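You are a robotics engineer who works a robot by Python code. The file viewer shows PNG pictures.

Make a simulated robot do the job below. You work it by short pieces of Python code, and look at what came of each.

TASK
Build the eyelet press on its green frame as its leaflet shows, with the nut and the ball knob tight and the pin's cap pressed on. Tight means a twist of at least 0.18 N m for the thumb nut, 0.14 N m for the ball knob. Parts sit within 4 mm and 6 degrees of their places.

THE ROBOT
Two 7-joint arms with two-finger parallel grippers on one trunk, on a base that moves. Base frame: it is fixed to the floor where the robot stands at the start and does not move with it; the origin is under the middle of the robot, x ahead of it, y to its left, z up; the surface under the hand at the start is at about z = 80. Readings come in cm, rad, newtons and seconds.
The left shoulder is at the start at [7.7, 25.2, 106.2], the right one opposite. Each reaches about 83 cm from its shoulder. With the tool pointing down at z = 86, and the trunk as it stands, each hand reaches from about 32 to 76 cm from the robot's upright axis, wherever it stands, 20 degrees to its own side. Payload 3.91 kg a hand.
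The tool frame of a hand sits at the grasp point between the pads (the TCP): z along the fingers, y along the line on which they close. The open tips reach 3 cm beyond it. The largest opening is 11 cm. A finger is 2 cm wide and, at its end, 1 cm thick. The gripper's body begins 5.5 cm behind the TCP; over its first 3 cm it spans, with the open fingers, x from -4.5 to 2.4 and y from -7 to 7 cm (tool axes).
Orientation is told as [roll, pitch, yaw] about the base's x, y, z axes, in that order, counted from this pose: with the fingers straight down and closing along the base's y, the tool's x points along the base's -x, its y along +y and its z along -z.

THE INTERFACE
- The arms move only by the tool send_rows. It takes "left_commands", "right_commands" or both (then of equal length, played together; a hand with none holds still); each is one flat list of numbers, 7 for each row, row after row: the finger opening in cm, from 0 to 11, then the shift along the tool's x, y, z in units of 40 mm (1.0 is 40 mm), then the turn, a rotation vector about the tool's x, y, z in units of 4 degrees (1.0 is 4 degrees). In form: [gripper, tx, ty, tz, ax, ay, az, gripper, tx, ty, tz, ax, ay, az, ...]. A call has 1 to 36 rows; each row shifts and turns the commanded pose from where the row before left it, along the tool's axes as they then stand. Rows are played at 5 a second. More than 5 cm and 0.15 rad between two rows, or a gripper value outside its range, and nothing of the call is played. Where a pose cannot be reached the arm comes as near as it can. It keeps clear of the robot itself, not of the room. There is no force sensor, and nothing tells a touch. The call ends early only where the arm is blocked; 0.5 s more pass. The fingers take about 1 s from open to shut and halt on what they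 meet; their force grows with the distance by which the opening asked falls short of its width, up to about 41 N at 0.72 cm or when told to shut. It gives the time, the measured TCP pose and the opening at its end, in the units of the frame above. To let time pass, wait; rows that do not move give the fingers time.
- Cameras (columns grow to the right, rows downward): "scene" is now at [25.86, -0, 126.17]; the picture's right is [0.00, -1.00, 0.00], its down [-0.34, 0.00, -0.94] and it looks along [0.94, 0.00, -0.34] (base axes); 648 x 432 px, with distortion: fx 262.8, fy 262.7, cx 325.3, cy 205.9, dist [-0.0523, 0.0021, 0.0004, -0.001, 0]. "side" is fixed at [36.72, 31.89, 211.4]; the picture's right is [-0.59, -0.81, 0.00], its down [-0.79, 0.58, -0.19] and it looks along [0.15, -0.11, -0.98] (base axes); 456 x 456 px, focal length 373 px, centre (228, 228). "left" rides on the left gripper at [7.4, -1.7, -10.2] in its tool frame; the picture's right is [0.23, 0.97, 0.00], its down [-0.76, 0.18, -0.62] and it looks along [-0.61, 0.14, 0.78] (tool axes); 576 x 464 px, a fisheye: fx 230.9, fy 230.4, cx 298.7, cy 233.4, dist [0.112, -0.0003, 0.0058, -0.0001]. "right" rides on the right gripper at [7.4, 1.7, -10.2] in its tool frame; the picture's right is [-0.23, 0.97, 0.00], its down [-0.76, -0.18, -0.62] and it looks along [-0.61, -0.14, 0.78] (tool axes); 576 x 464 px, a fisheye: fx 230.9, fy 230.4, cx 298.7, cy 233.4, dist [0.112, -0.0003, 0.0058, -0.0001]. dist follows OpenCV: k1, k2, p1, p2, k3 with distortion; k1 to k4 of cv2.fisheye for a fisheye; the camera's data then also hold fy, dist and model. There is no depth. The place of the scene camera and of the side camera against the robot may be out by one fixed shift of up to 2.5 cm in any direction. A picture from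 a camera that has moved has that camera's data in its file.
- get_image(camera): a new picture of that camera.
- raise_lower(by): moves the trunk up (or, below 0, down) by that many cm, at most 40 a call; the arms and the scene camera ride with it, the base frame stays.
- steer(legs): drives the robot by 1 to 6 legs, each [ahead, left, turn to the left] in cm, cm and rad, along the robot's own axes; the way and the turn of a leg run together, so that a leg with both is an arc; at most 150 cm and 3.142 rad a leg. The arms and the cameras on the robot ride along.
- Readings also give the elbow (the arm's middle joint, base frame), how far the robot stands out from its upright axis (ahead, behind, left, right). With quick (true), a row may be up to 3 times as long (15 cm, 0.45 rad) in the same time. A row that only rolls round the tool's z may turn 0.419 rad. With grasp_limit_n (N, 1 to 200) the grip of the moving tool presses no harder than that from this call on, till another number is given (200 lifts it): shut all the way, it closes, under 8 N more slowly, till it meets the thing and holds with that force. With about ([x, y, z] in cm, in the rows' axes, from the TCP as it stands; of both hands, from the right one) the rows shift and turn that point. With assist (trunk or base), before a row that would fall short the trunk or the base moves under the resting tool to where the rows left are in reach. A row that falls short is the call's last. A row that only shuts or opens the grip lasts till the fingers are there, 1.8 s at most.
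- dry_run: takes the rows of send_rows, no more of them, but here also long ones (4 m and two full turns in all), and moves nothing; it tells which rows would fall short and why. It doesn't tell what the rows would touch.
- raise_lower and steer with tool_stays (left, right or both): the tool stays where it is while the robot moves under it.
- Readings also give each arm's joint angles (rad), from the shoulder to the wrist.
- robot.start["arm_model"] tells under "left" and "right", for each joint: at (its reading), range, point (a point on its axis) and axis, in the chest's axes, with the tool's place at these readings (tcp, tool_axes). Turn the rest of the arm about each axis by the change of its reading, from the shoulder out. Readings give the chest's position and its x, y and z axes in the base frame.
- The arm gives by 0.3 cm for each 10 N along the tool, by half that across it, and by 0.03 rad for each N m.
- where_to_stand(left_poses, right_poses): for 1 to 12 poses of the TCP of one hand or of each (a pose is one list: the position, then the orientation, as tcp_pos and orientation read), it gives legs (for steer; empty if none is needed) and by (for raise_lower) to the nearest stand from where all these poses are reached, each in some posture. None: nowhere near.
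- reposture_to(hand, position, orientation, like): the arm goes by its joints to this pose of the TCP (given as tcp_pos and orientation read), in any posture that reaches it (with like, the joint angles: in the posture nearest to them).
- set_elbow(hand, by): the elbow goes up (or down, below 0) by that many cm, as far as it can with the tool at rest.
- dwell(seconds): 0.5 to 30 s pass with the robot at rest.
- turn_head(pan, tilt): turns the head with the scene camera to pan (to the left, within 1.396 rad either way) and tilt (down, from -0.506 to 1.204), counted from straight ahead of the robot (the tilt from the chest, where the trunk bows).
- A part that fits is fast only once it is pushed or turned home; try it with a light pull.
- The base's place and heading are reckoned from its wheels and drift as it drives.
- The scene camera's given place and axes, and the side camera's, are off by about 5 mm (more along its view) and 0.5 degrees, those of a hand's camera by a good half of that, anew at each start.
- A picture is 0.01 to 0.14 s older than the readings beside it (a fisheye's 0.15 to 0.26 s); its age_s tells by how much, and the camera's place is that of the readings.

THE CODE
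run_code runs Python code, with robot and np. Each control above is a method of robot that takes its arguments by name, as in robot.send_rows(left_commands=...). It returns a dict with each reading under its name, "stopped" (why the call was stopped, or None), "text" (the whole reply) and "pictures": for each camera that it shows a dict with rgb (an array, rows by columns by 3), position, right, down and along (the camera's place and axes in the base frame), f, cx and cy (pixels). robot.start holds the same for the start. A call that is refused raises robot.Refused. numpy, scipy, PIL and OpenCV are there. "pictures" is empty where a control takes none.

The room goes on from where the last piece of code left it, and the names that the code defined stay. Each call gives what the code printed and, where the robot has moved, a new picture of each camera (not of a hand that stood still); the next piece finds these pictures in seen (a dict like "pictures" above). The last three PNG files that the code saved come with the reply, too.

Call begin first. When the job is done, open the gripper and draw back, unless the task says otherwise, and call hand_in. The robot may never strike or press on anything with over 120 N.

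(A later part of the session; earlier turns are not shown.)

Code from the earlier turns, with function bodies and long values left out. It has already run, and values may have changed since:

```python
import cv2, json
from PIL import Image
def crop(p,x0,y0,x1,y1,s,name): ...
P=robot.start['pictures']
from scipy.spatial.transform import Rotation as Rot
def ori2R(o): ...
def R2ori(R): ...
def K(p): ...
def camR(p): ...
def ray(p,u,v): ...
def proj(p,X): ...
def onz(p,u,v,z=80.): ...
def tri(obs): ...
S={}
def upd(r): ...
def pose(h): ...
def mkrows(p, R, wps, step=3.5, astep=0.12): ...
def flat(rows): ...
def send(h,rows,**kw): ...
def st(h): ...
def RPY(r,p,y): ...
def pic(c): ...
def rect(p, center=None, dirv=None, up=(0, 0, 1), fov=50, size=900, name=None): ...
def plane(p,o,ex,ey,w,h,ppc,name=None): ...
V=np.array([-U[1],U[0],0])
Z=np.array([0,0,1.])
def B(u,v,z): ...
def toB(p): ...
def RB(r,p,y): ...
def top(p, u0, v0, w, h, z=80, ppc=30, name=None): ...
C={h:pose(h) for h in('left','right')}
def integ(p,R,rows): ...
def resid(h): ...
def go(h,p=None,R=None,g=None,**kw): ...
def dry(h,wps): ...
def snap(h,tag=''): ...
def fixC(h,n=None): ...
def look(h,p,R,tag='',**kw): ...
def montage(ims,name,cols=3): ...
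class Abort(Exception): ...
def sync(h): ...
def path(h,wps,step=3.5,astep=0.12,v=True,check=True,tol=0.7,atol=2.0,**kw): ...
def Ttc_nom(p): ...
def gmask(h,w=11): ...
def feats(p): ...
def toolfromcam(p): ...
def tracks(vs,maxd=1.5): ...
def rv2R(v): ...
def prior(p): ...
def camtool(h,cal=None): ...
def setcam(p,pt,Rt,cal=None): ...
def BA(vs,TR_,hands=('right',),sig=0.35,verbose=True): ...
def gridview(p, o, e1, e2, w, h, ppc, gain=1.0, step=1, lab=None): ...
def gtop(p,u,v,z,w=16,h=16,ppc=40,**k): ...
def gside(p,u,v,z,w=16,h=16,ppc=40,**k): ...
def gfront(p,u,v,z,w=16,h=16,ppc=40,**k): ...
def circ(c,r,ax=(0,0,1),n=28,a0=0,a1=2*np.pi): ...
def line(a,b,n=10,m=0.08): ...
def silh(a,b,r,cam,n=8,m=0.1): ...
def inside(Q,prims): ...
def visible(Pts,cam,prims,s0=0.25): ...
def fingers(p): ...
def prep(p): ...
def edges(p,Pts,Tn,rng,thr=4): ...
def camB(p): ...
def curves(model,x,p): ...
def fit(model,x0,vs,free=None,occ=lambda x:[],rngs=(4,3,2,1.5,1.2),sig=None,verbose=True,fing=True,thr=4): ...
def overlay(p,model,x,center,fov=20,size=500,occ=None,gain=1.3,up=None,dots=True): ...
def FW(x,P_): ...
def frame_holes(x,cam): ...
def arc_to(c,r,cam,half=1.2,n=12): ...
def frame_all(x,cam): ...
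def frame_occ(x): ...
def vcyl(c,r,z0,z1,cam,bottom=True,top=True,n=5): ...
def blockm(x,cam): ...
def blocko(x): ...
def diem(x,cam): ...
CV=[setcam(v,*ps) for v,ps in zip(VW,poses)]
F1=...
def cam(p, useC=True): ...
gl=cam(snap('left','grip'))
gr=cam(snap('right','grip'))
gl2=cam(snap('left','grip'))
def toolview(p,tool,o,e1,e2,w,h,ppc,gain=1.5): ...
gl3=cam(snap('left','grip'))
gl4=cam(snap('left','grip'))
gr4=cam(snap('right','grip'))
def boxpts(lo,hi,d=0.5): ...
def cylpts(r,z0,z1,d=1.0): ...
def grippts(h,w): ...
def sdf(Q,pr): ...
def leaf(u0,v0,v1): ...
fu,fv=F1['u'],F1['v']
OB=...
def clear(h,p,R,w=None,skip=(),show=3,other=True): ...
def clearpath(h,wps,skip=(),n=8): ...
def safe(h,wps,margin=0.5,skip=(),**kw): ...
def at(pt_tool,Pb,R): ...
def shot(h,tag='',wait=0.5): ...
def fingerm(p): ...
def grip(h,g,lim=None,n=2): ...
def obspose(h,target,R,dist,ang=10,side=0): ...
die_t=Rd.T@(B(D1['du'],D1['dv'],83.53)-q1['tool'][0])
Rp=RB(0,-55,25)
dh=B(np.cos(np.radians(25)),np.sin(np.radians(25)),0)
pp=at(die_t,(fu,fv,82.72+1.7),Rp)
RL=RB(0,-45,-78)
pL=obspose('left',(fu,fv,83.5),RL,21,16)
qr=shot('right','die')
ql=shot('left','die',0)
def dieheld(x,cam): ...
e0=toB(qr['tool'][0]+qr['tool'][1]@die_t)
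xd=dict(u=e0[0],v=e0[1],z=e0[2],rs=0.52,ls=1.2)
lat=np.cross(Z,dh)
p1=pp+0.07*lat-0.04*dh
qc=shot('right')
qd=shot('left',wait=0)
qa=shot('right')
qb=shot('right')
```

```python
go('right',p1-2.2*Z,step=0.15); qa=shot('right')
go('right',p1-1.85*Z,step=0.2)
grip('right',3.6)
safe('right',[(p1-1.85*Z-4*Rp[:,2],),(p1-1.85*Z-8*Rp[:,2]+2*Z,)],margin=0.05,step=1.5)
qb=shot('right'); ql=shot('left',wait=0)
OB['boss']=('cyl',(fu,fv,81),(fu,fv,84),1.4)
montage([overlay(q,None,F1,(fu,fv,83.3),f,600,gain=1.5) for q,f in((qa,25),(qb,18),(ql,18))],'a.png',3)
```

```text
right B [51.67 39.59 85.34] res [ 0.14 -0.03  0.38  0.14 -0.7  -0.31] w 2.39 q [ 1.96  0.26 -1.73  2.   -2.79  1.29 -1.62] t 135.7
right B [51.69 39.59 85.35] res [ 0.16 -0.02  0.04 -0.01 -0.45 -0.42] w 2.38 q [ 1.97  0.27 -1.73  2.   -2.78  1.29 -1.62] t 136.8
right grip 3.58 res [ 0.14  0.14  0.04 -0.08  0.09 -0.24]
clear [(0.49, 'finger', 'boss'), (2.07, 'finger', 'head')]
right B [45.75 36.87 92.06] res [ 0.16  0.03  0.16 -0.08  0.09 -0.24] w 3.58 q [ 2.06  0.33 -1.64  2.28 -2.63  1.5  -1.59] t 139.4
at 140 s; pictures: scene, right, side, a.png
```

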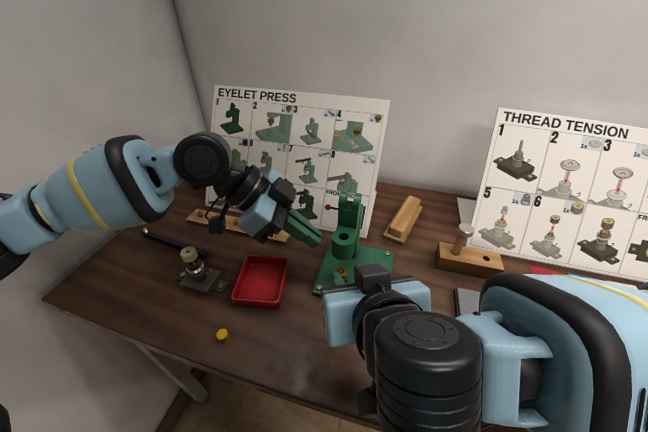

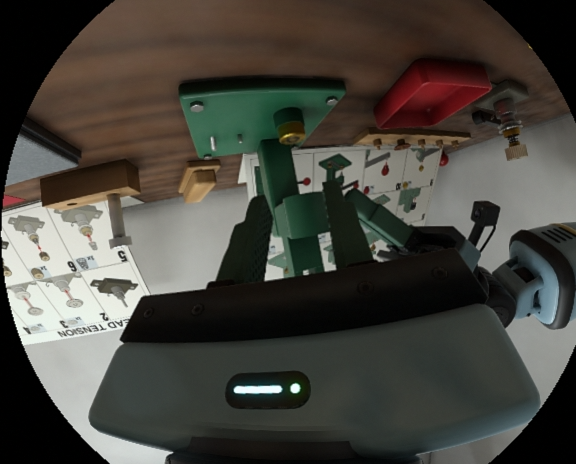

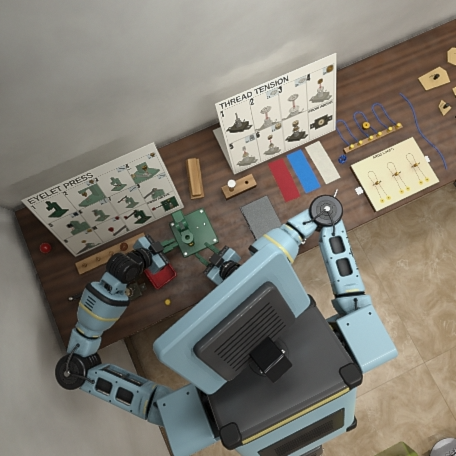

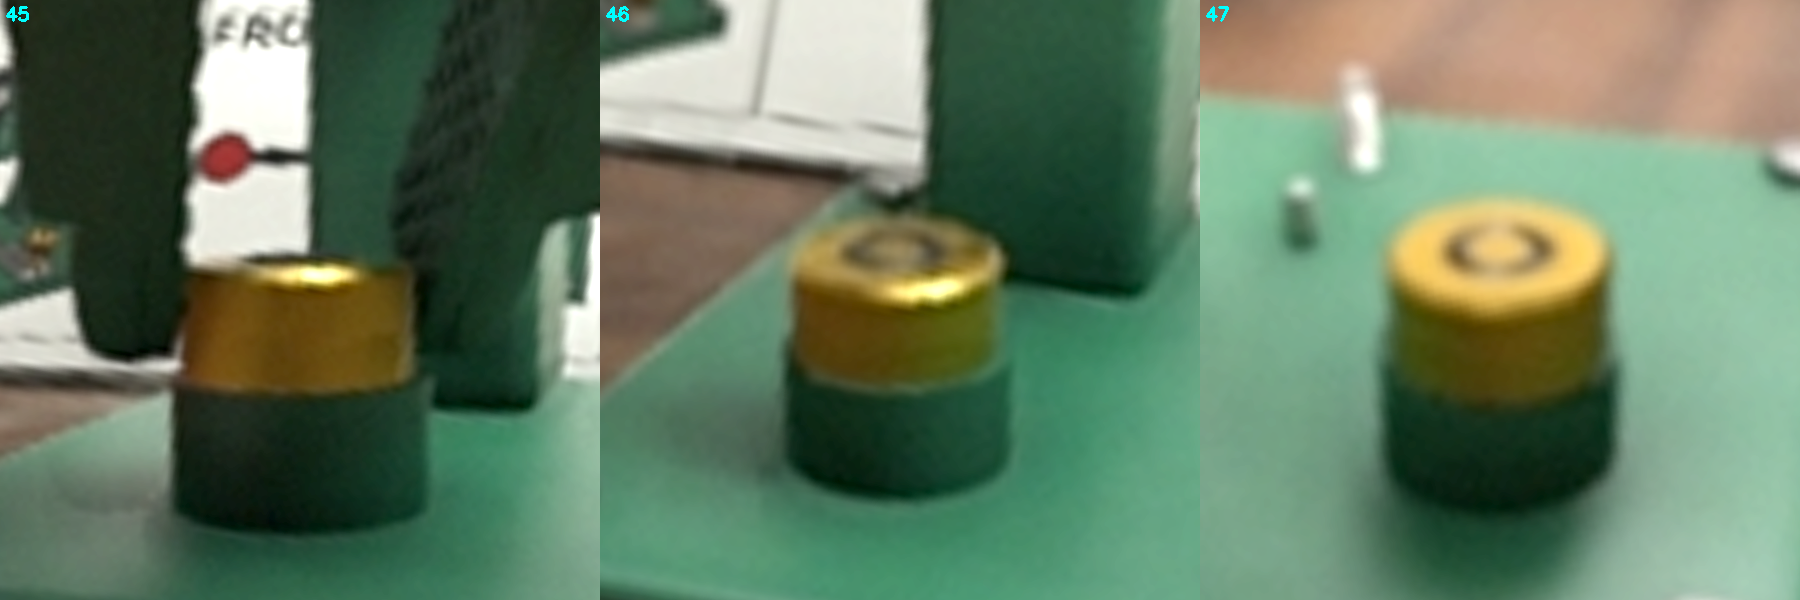

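```python
safe('left',[(pL+8*Z+4*V,RL),(B(50,56,102),RB(0,-20,-45))])
safe('right',[(B(46,28,96),RB(0,-25,10)),(B(42,8,95),RB(0,0,0))])
gv=[shot('right','gauge')]
for p,R in [(B(44,-8,91),RB(0,0,0)),(B(45,-11,89),RB(0,-25,-49)),(B(44,-6,90),RB(0,-10,-110)),(B(43,-12,90),RB(0,0,20))]:
    try: safe('right',[(p,R)]); gv.append(shot('right','gauge'))
    except Abort as e: print(e)
montage([gtop(q,43.5,-11.5,80.3,16,16,38) for q in gv],'a.png')
```

```text
clear [(2.34, 'finger', 'head'), (7.31, 'finger', 'forktop')]
left B [ 50.13  56.06 102.05] res [ 0.13  0.06  0.05 -0.08 -0.08  0.14] w 0.59 q [ 2.24  0.97 -1.27  2.    1.69 -1.56  0.29] t 142.1
clear [(3.87, 'finger', 'head'), (7.03, 'finger', 'pin')]
right B [41.92  8.21 94.93] res [-0.08  0.21 -0.07  0.34 -0.06 -0.17] w 3.58 q [ 2.09  1.02 -1.28  2.17 -1.44  1.79 -1.99] t 144.8
clear [(6.26, 'finger', 'pin')]
right B [44.1  -7.96 90.83] res [ 0.1   0.04 -0.17  0.46 -0.   -0.11] w 3.58 q [ 1.94  1.34 -1.26  1.97 -1.55  1.71 -2.54] t 146.7
clear [(5.86, 'finger', 'table')]
right B [ 44.82 -10.77  89.02] res [-0.18  0.23  0.02  0.06  0.05 -0.45] w 3.58 q [ 1.84  1.41 -1.27  2.18 -2.04  1.62 -1.55] t 149.2
clear [(5.93, 'finger', 'table')]
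right B [43.89 -5.88 89.79] res [-0.11  0.12 -0.21  0.12  0.08 -0.31] w 3.58 q [ 1.87  1.22 -1.19  2.01 -1.68  1.88 -0.48] t 152.0
clear [(6.76, 'finger', 'table')]
right B [ 42.96 -11.98  89.84] res [-0.04  0.02 -0.16  0.44 -0.21 -0.06] w 3.58 q [ 1.77  1.42 -1.11  1.93 -1.58  1.68 -3.  ] t 156.7
at 157 s; pictures: scene, right, left, side, a.png
```

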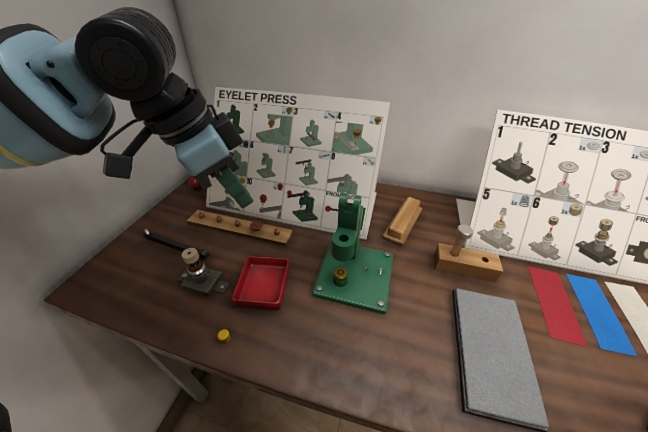

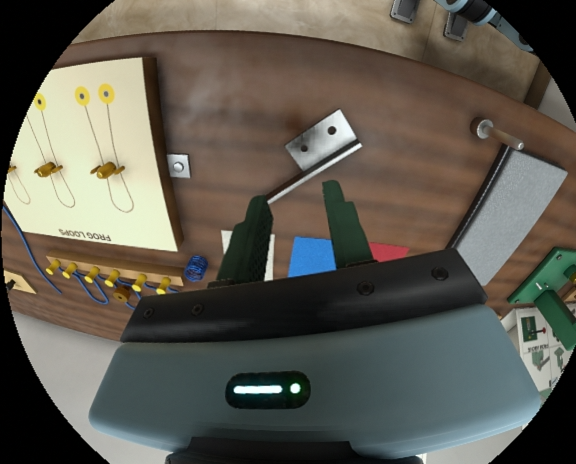

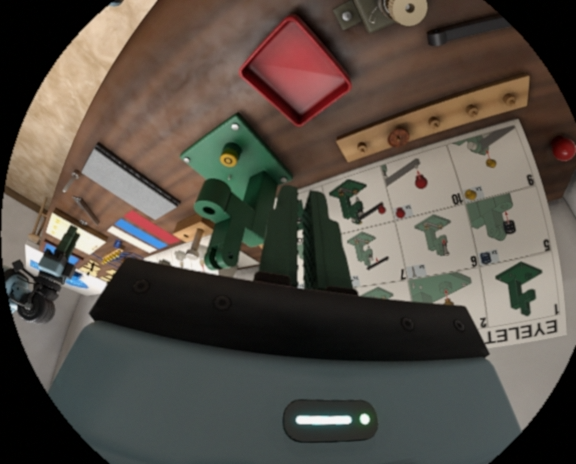

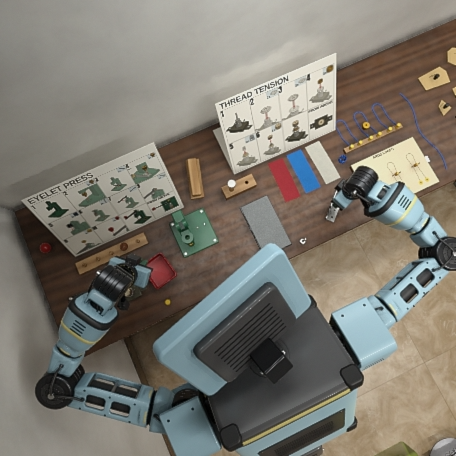

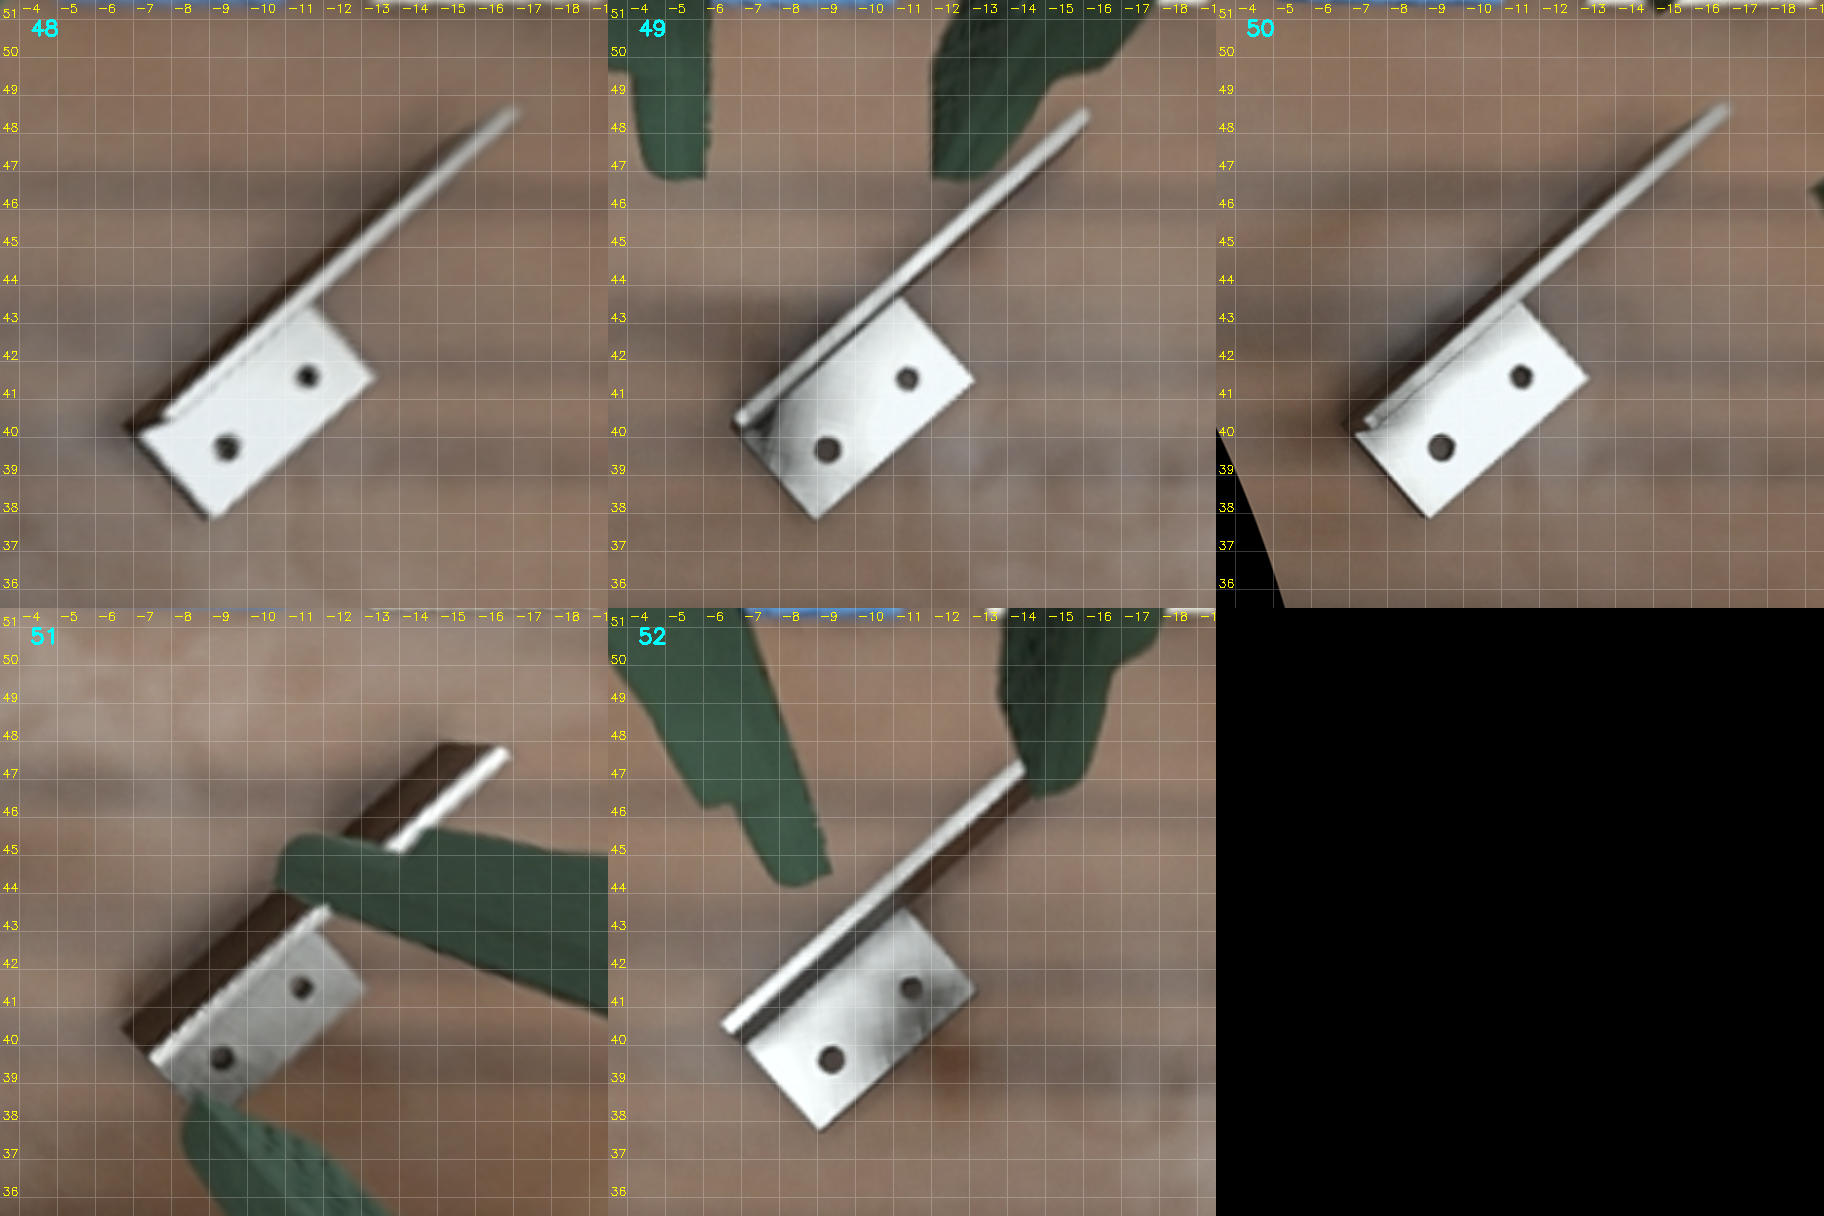

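```python
def body(x):
    Rm=Rot.from_euler('xyz',[x.get('rx',0),x.get('ry',0),x['yaw']]).as_matrix(); o=np.array([x['u'],x['v'],x['z']])
    return (lambda *a:o+Rm@np.array(a,float)),Rm
def gaugem(x,cam):
    w,Rm=body(x); n=Rm[:,2]; cl=Rm.T@(cam-w(0,0,0)); yi,yo,hh=x['yi'],x['yi']+x['th'],x['h']
    cs=[circ(w(0,0,0),x['r1'],n,16),circ(w(x['d'],0,0),x['r2'],n,16),line(w(x['x0'],x['yb'],0),w(x['x1'],x['yb'],0),14),line(w(x['x0'],x['yb'],0),w(x['x0'],yi-.3,0),6),line(w(x['x1'],x['yb'],0),w(x['x1'],yi-.3,0),6),
        line(w(x['x1']+1,yi,hh),w(x['L'],yi,hh),14),line(w(x['x0'],yo,hh),w(x['L'],yo,hh),24),line(w(x['L'],yi,hh),w(x['L'],yo,hh),2,.3)]
    return cs
def gaugeo(x):
    w,Rm=body(x); return [('obox',w((x['x0']+x['L'])/2,x['yi']+x['th']/2,x['h']/2-.15),Rm,((x['L']-x['x0'])/2,x['th']/2-.03,x['h']/2+.1))]
g0=dict(u=39.67,v=-9.35,z=80.3,yaw=np.radians(-48.5),d=2.8,r1=.35,r2=.3,x0=-1.4,x1=4.15,yb=-1.15,yi=1.65,th=.35,h=1.2,L=10.6)
g1=fit(gaugem,g0,gv,occ=gaugeo,rngs=(4,3,2,1.5,1.2)); print(np.degrees(g1['yaw']))
montage([overlay(q,gaugem,g1,(42.5,-11,80.5),45,600,gaugeo) for q in gv],'a.png')
pv=[gv[0],gv[1],gv[4],CV[0],CV[10],gr,gr4,gl,gl2,gl3,gl4]
def pinm(x,cam):
    c=(x['u'],x['v']); return vcyl(c,x['R'],80,x['zh'],cam,n=4)+[silh((*c,x['zh']+.3),(*c,x['zt']-.2),x['r'],cam,14)]+[circ((*c,x['zt']),x['rt'],n=8)]
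pino=lambda x:[('cyl',(x['u'],x['v'],80),(x['u'],x['v'],x['zt']-.1),x['r']-.03)]
X_,e=tri([(gv[4],520,146),(CV[0],60,73),(gr4,46,101),(gr,91,173)]); print(toB(X_),e); t_=toB(X_)
pn=fit(pinm,dict(u=t_[0],v=t_[1],R=.85,zh=81.3,zt=t_[2],r=.36,rt=.25),pv,occ=pino)
montage([overlay(q,pinm,pn,(pn['u'],pn['v'],83),22,450,pino) for q in pv[:8]],'b.png',4)
```

```text
u=39.682(0.010) v=-9.354(0.015) z=80.390(0.021) yaw=-0.845(0.002) d=2.801(0.020) r1=0.316(0.009) r2=0.259(0.010) x0=-1.480(0.021) x1=4.051(0.019) yb=-1.171(0.012) yi=1.780(0.018) th=0.380(0.013) h=1.049(0.026) L=10.119(0.035) | n 467 med 0.30
-48.42701857741522
[36.53  4.53 85.48] [[-0.7, 0.9], [-0.1, -0.7], [-0.6, 0.1], [0.2, -0.2]]
u=36.461(0.004) v=4.465(0.007) R=0.872(0.005) zh=81.164(0.013) zt=85.697(0.017) r=0.385(0.005) rt=0.239(0.009) | n 850 med 0.39
at 157 s; pictures: a.png, b.png
```

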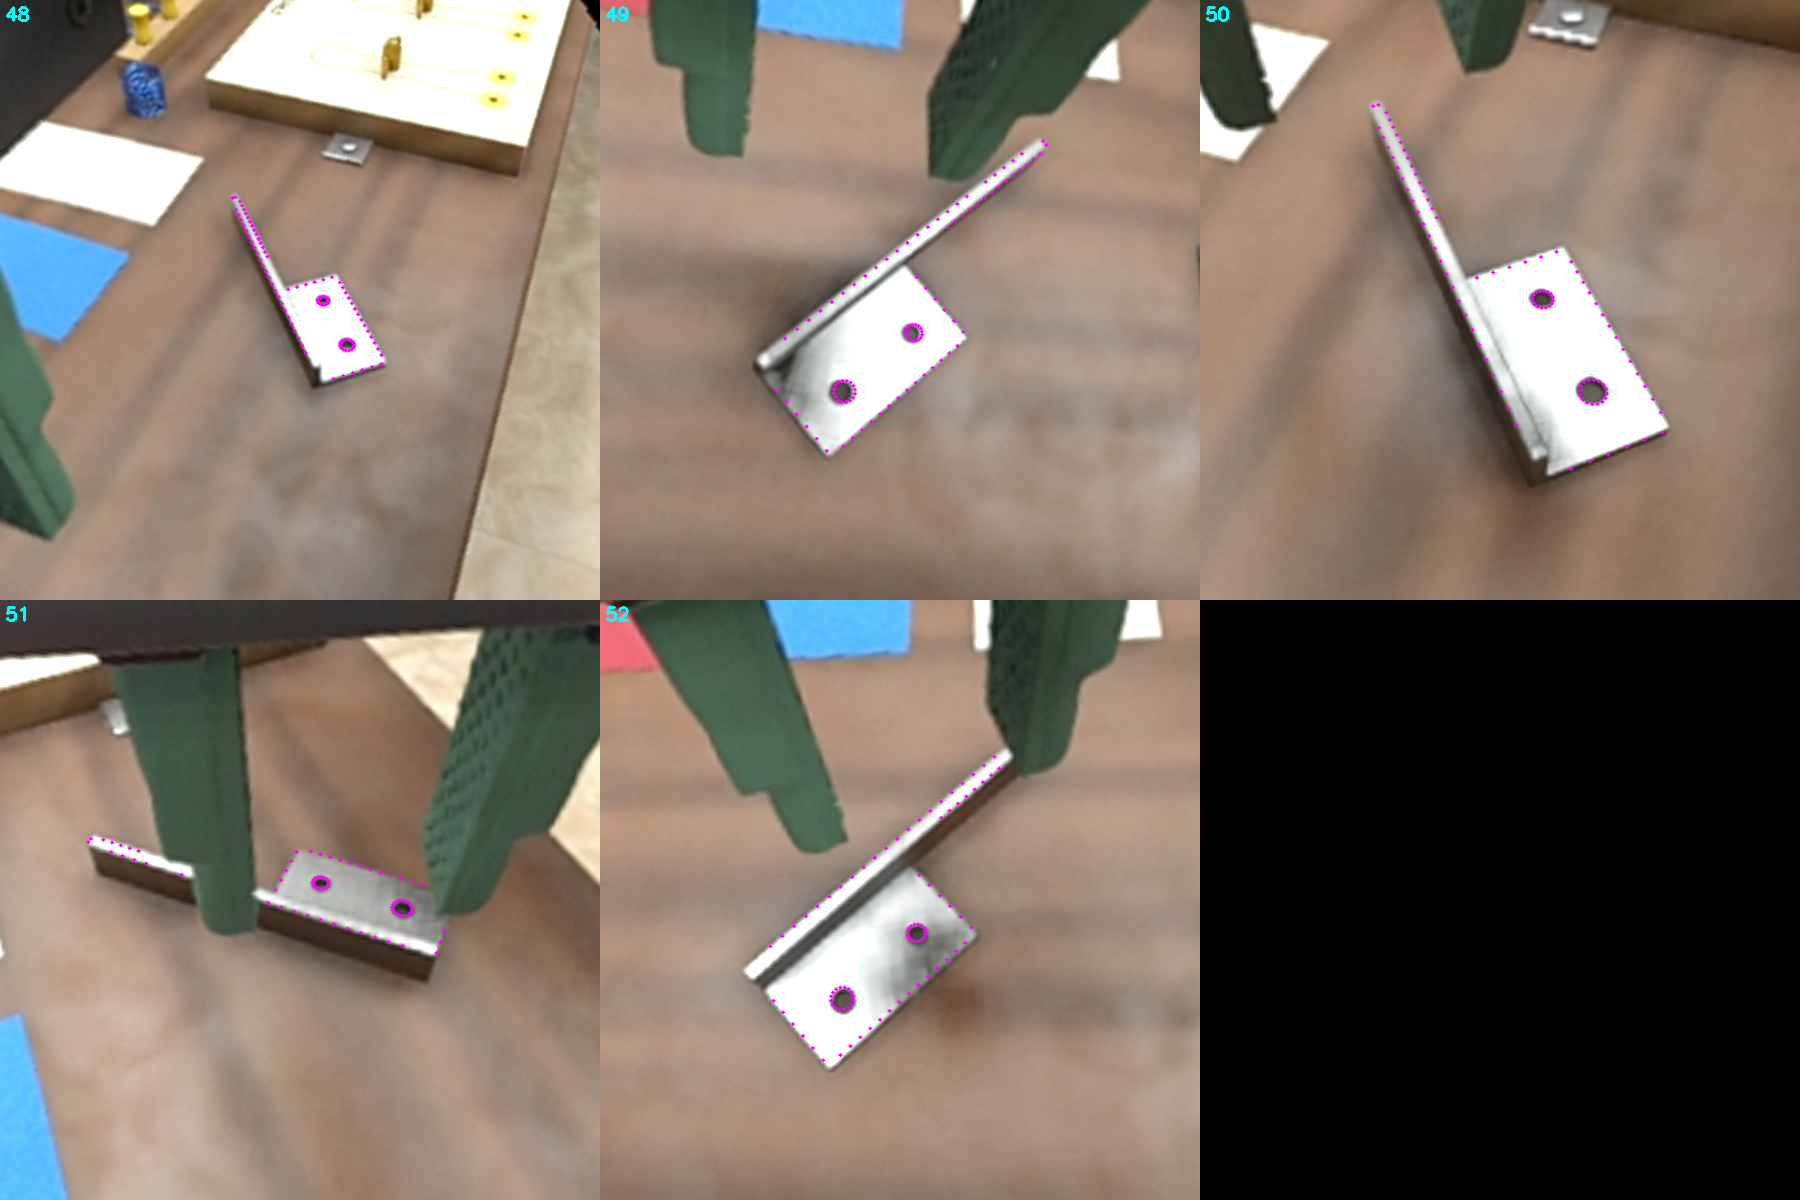

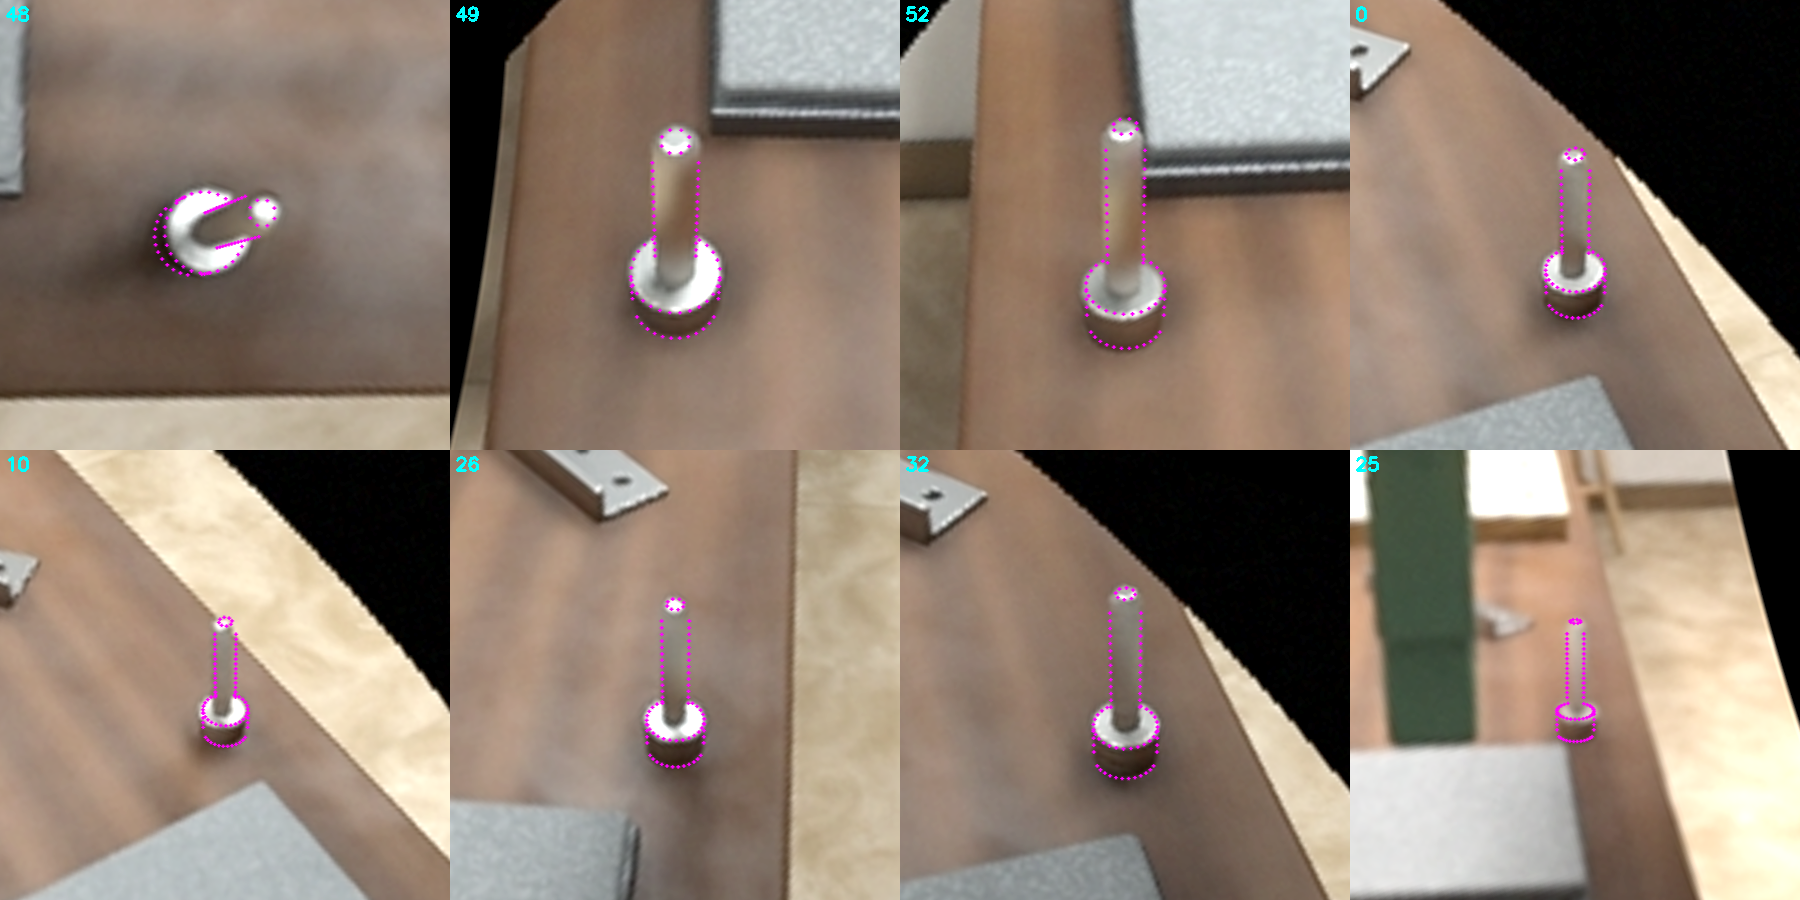

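```python
def Rz(a): return rv2R(np.radians(a)*Z)
gy=np.degrees(g1['yaw']); fy=np.degrees(F1['yaw'])
stud=FW(F1,(F1['su'],F1['v2'],F1['zp'])); dowel=FW(F1,(F1['su'],F1['v1'],F1['zp'])); print(stud,dowel)
w,_=body(g1)
def gplan(opt,th):
    if opt=='A': Rk=RB(0,-th,gy); apex=(1,0,3); sgn=1
    else: Rk=RB(0,th,gy-180); apex=(-1,0,3)
    pk=at(apex,w(2.5,g1['yi']+g1['th']/2,0.15),Rk)
    dy=90+fy-gy; Rm=Rz(dy); o0=B(*w(0,0,0)); o1=B(stud[0],stud[1],F1['zp']+0.33)
    return pk,Rk,o1+Rm@(pk-o0),Rm@Rk
for opt,th in(('A',30),('B',42)):
    pk,Rk,pl_,Rl=gplan(opt,th); print(opt,toB(pk),toB(pl_),clear('right',pl_,Rl,1.0,show=5),clear('right',pl_+3*Z,Rl,1.0,show=3))
    pre=[(B(44,-8,92),RB(0,0,-50))] if opt=='A' else [(B(44,-8,92),RB(0,0,-100)),(B(44,-8,92),RB(0,0,-200))]
    dry('right',pre+[(pk+5*Z,Rk),(pk,Rk),(pk+12*Z,Rk),(B(48,15,96),Rz(70)@Rk),(pl_-10*V+10*Z,Rl),(pl_+3*Z,Rl),(pl_,Rl)])
```

```text
[56.9  33.13 81.37] [56.92 35.94 81.37]
A [42.39 -9.44 83.64] [54.94 35.01 84.94] [(0.48, 'finger', 'plate'), (1.53, 'finger', 'boss'), (1.85, 'finger', 'table'), (2.28, 'body', 'head'), (2.48, 'body', 'arm')] [(2.4, 'finger', 'boss'), (2.5, 'body', 'fork'), (2.63, 'finger', 'head')]
right hand would fall short: row 18, 19, 20, 21, 22 (row 18: joint 7 at its end (1 is at the shoulder); short by 2.5 cm and 0.227 rad; another posture of the arm reaches the last pose; with assist the robot looks for a place from which the rows are in reach)
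B [41.98 -8.97 83.44] [54.94 34.38 84.74] [(0.48, 'finger', 'plate'), (1.77, 'finger', 'boss'), (1.85, 'finger', 'table'), (2.77, 'finger', 'col'), (3.01, 'cam', 'forktop')] [(2.77, 'finger', 'col'), (2.81, 'finger', 'boss'), (3.07, 'finger', 'head')]
every row is in reach
at 157 s; pictures: scene, side
```

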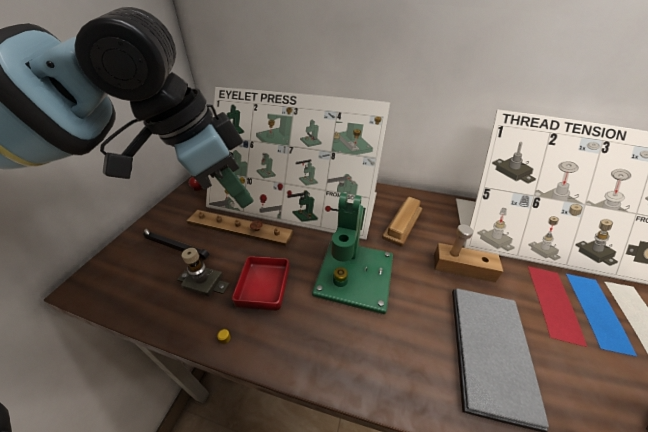

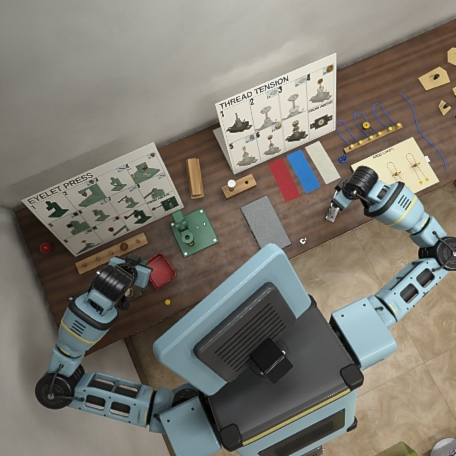

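```python
pk,Rk,pl_,Rl=gplan('B',40)
safe('right',[(B(44,-8,92),RB(0,0,-50),2.0),(B(44,-8,92),RB(0,0,-100)),(B(44,-8,92),RB(0,0,-200)),(pk+6*Z,Rk),(pk+2*Z,Rk)],astep=0.14)
q=shot('right','gauge')
g2=fit(gaugem,g1,[q],free=['u','v','yaw'],occ=gaugeo,rngs=(3,2,1.5))
montage([overlay(q,lambda x,c:gaugem(g2,c)+fingerm(q),g2,(42.5,-10.5,81),45,900)],'a.png',1)
```

```text
clear [(7.25, 'finger', 'table'), (9.0, 'finger', 'table'), (9.0, 'finger', 'table'), (6.54, 'finger', 'table'), (2.54, 'finger', 'table')]
right B [42.09 -8.81 85.46] res [ 0.04  0.24 -0.02  0.31 -0.08 -0.14] w 1.96 q [ 1.59  1.41 -1.27  2.4  -2.47  1.66  1.83] t 165.6
u=39.682(1.333) v=-9.354(1.333) yaw=-0.845(1.333) | n 3 med 0.00
at 166 s; pictures: scene, right, side, a.png
```

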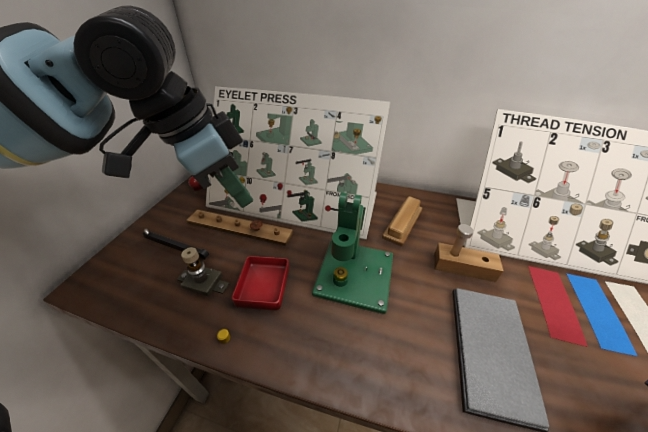

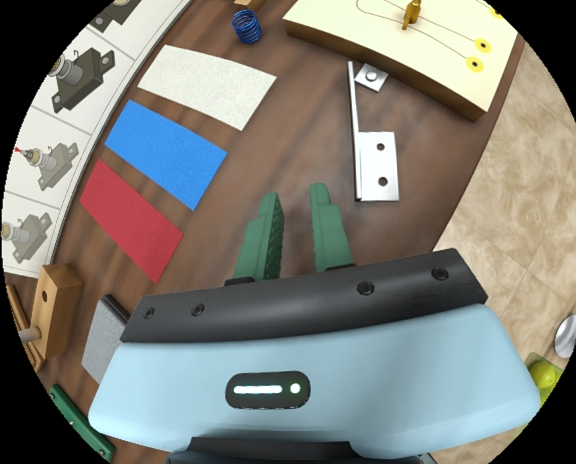

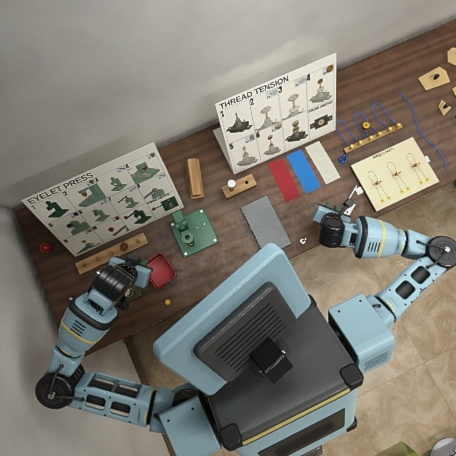

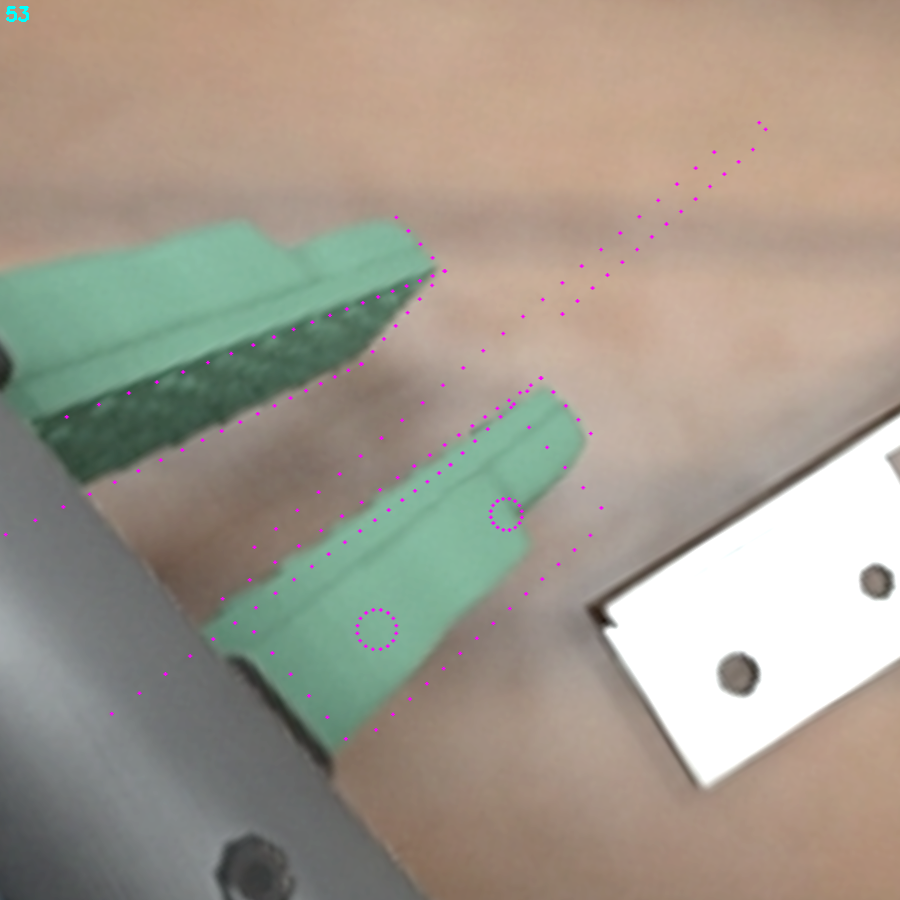

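```python
print(S['last'])
montage([gtop(p_,45,-14,80.3,30,30,25) for p_ in (gv[1],q)],'a.png',2)
sd_=pic('side'); a=P['side']['rgb'][130:260,270:400]; b=sd_['rgb'][130:260,270:400]
Image.fromarray(cv2.resize(np.hstack([a,b]),None,fx=6,fy=6,interpolation=cv2.INTER_CUBIC)).save('b.png')
```

```text
clock: 165.6
left_tcp_pos: [59.6, 45.85, 102.05]
left_orientation: [0.001, -0.351, -0.97]
left_grip_width: 0.59
left_joint angles: [2.227, 0.974, -1.274, 2.005, 1.686, -1.552, 0.29]
left_elbow: [44.9, 78.33, 109.84]
right_tcp_pos: [39.75, -16.4, 85.46]
right_orientation: [-0.006, 0.695, 2.105]
right_grip_width: 1.96
right_joint angles: [1.593, 1.41, -1.267, 2.405, -2.466, 1.658, 1.826]
right_elbow: [9.86, -25.95, 103.65]
right joints allow a turn about the tool's z of: [1.222, -4.887]
trunk travel left (down, up): [-32.9, 18.5]
robot x, y, heading: [6.44, 34.03, -0.201]
stands out: [53.7, 31.0, 58.4, 64.5]
chest position: [12.34, 32.58, 107.81]
chest axes: [[0.8319, -0.1685, -0.5287], [0.1985, 0.9801, 0.0], [0.5182, -0.1049, 0.8488]]
head pan, tilt: [0.279, 0.686]
at 166 s; pictures: a.png, b.png
```

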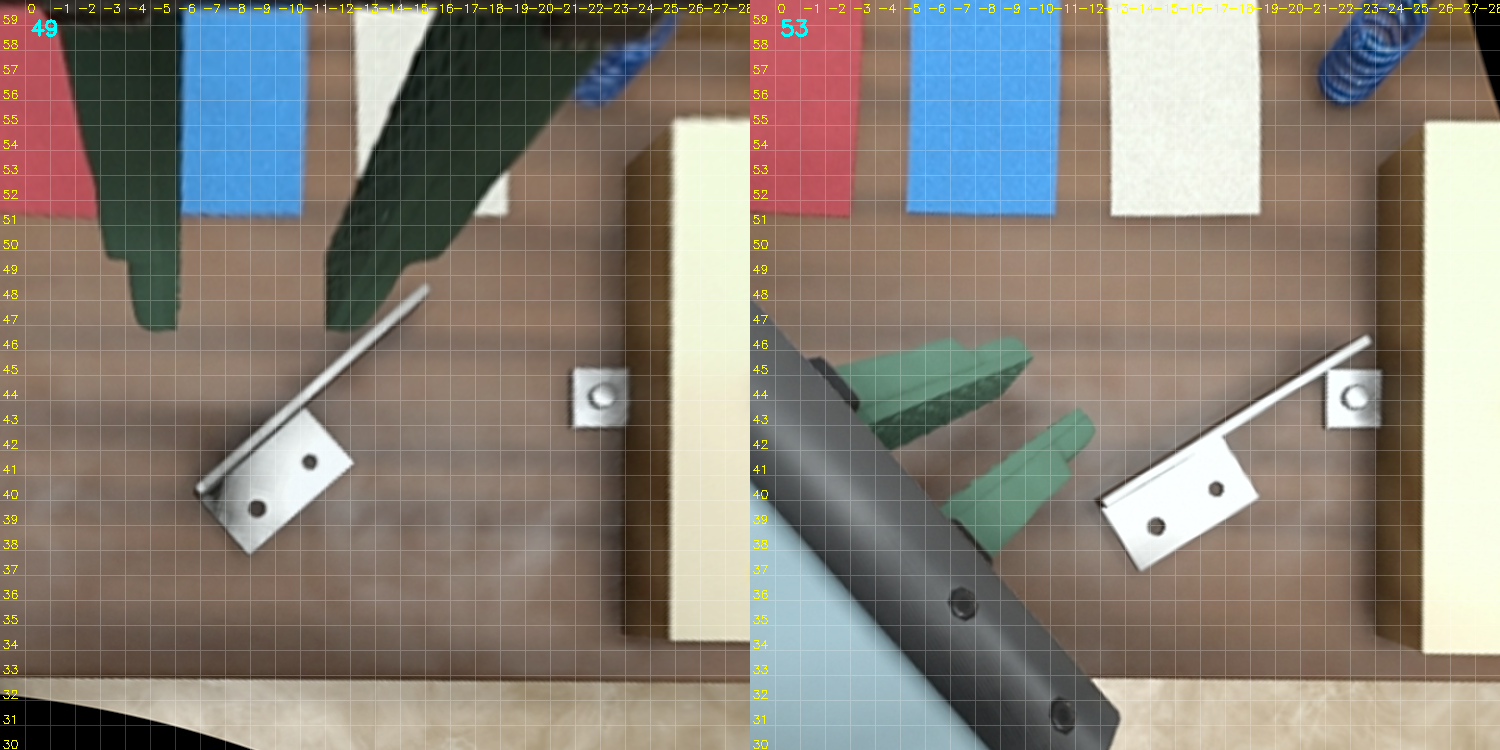

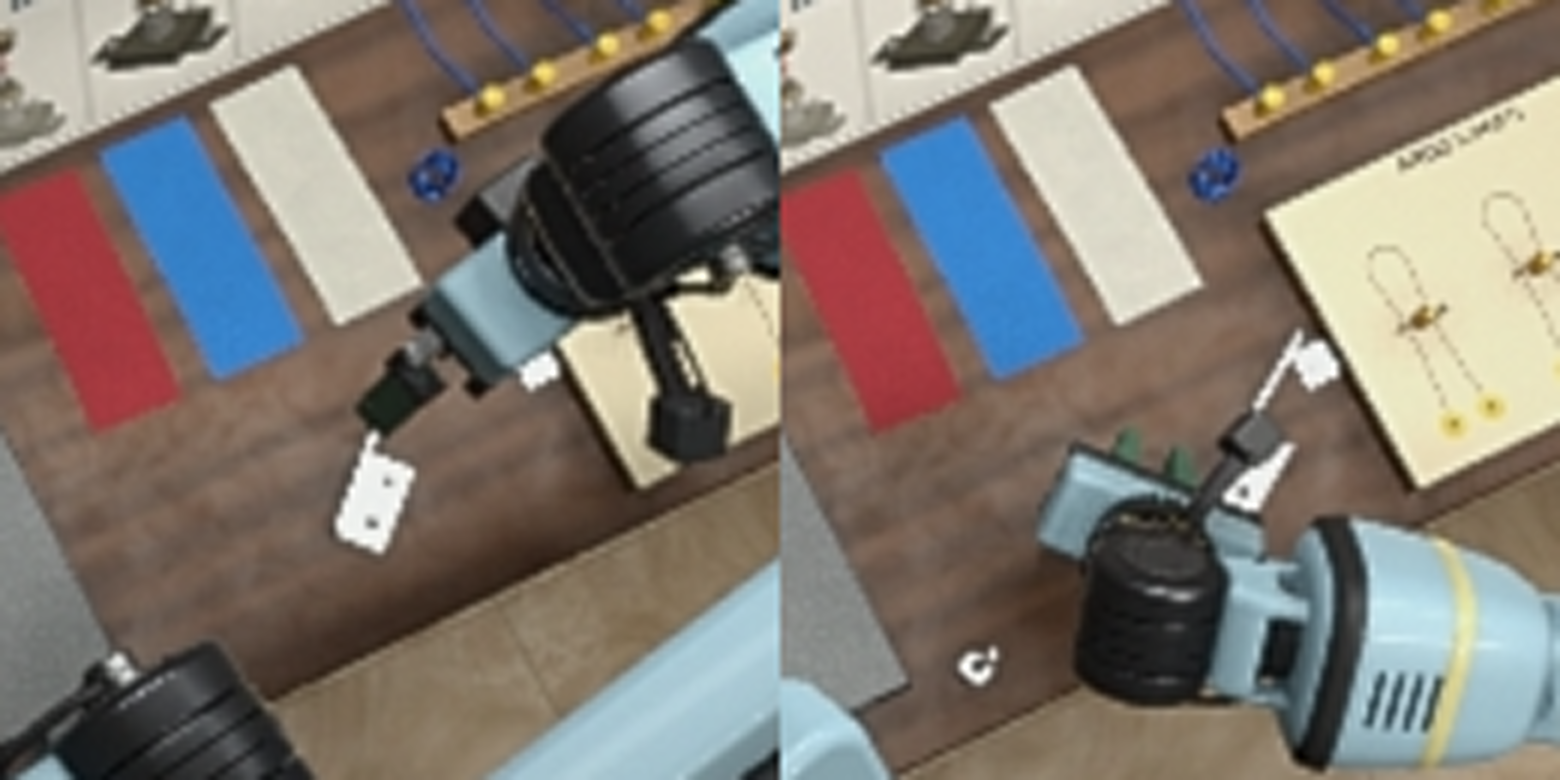

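```python
g2=dict(g1); g2.update(u=38.95,v=-15.25,yaw=np.radians(-58))
g2=fit(gaugem,g2,[q],free=['u','v','yaw'],occ=gaugeo,rngs=(5,3,2,1.5)); print(np.degrees(g2['yaw']))
gy=np.degrees(g2['yaw']); w,_=body(g2)
pk,Rk,pl_,Rl=gplan('B',40)
dry('right',[(pk+4*Z,Rk),(pk,Rk),(pk+12*Z,Rk),(B(48,15,96),Rz(75)@Rk),(pl_-10*V+10*Z,Rl),(pl_+3*Z,Rl),(pl_,Rl)])
safe('right',[(C['right'][0]+2*Z,),(pk+4*Z,Rk),(pk+2*Z,Rk)],step=1.0,astep=0.05)
q=shot('right','gauge')
g3=fit(gaugem,g2,[q],free=['u','v','yaw'],occ=gaugeo,rngs=(3,2,1.5))
montage([overlay(q,lambda x,c:gaugem(g3,c)+fingerm(q),g3,w(3,1,0),45,900)],'a.png',1)
```

```text
u=38.971(0.009) v=-15.227(0.011) yaw=-1.010(0.002) | n 101 med 0.22
-57.86579597386003
every row is in reach
clear [(2.79, 'finger', 'table'), (4.54, 'finger', 'table'), (2.54, 'finger', 'table')]
right B [ 41.31 -15.19  85.41] res [-0.04  0.12 -0.07  0.25  0.16 -0.15] w 1.96 q [ 1.56  1.52 -1.23  2.31 -2.42  1.59  1.84] t 168.7
u=38.996(0.014) v=-15.256(0.018) yaw=-1.009(0.002) | n 51 med 0.14
at 169 s; pictures: scene, right, side, a.png
```

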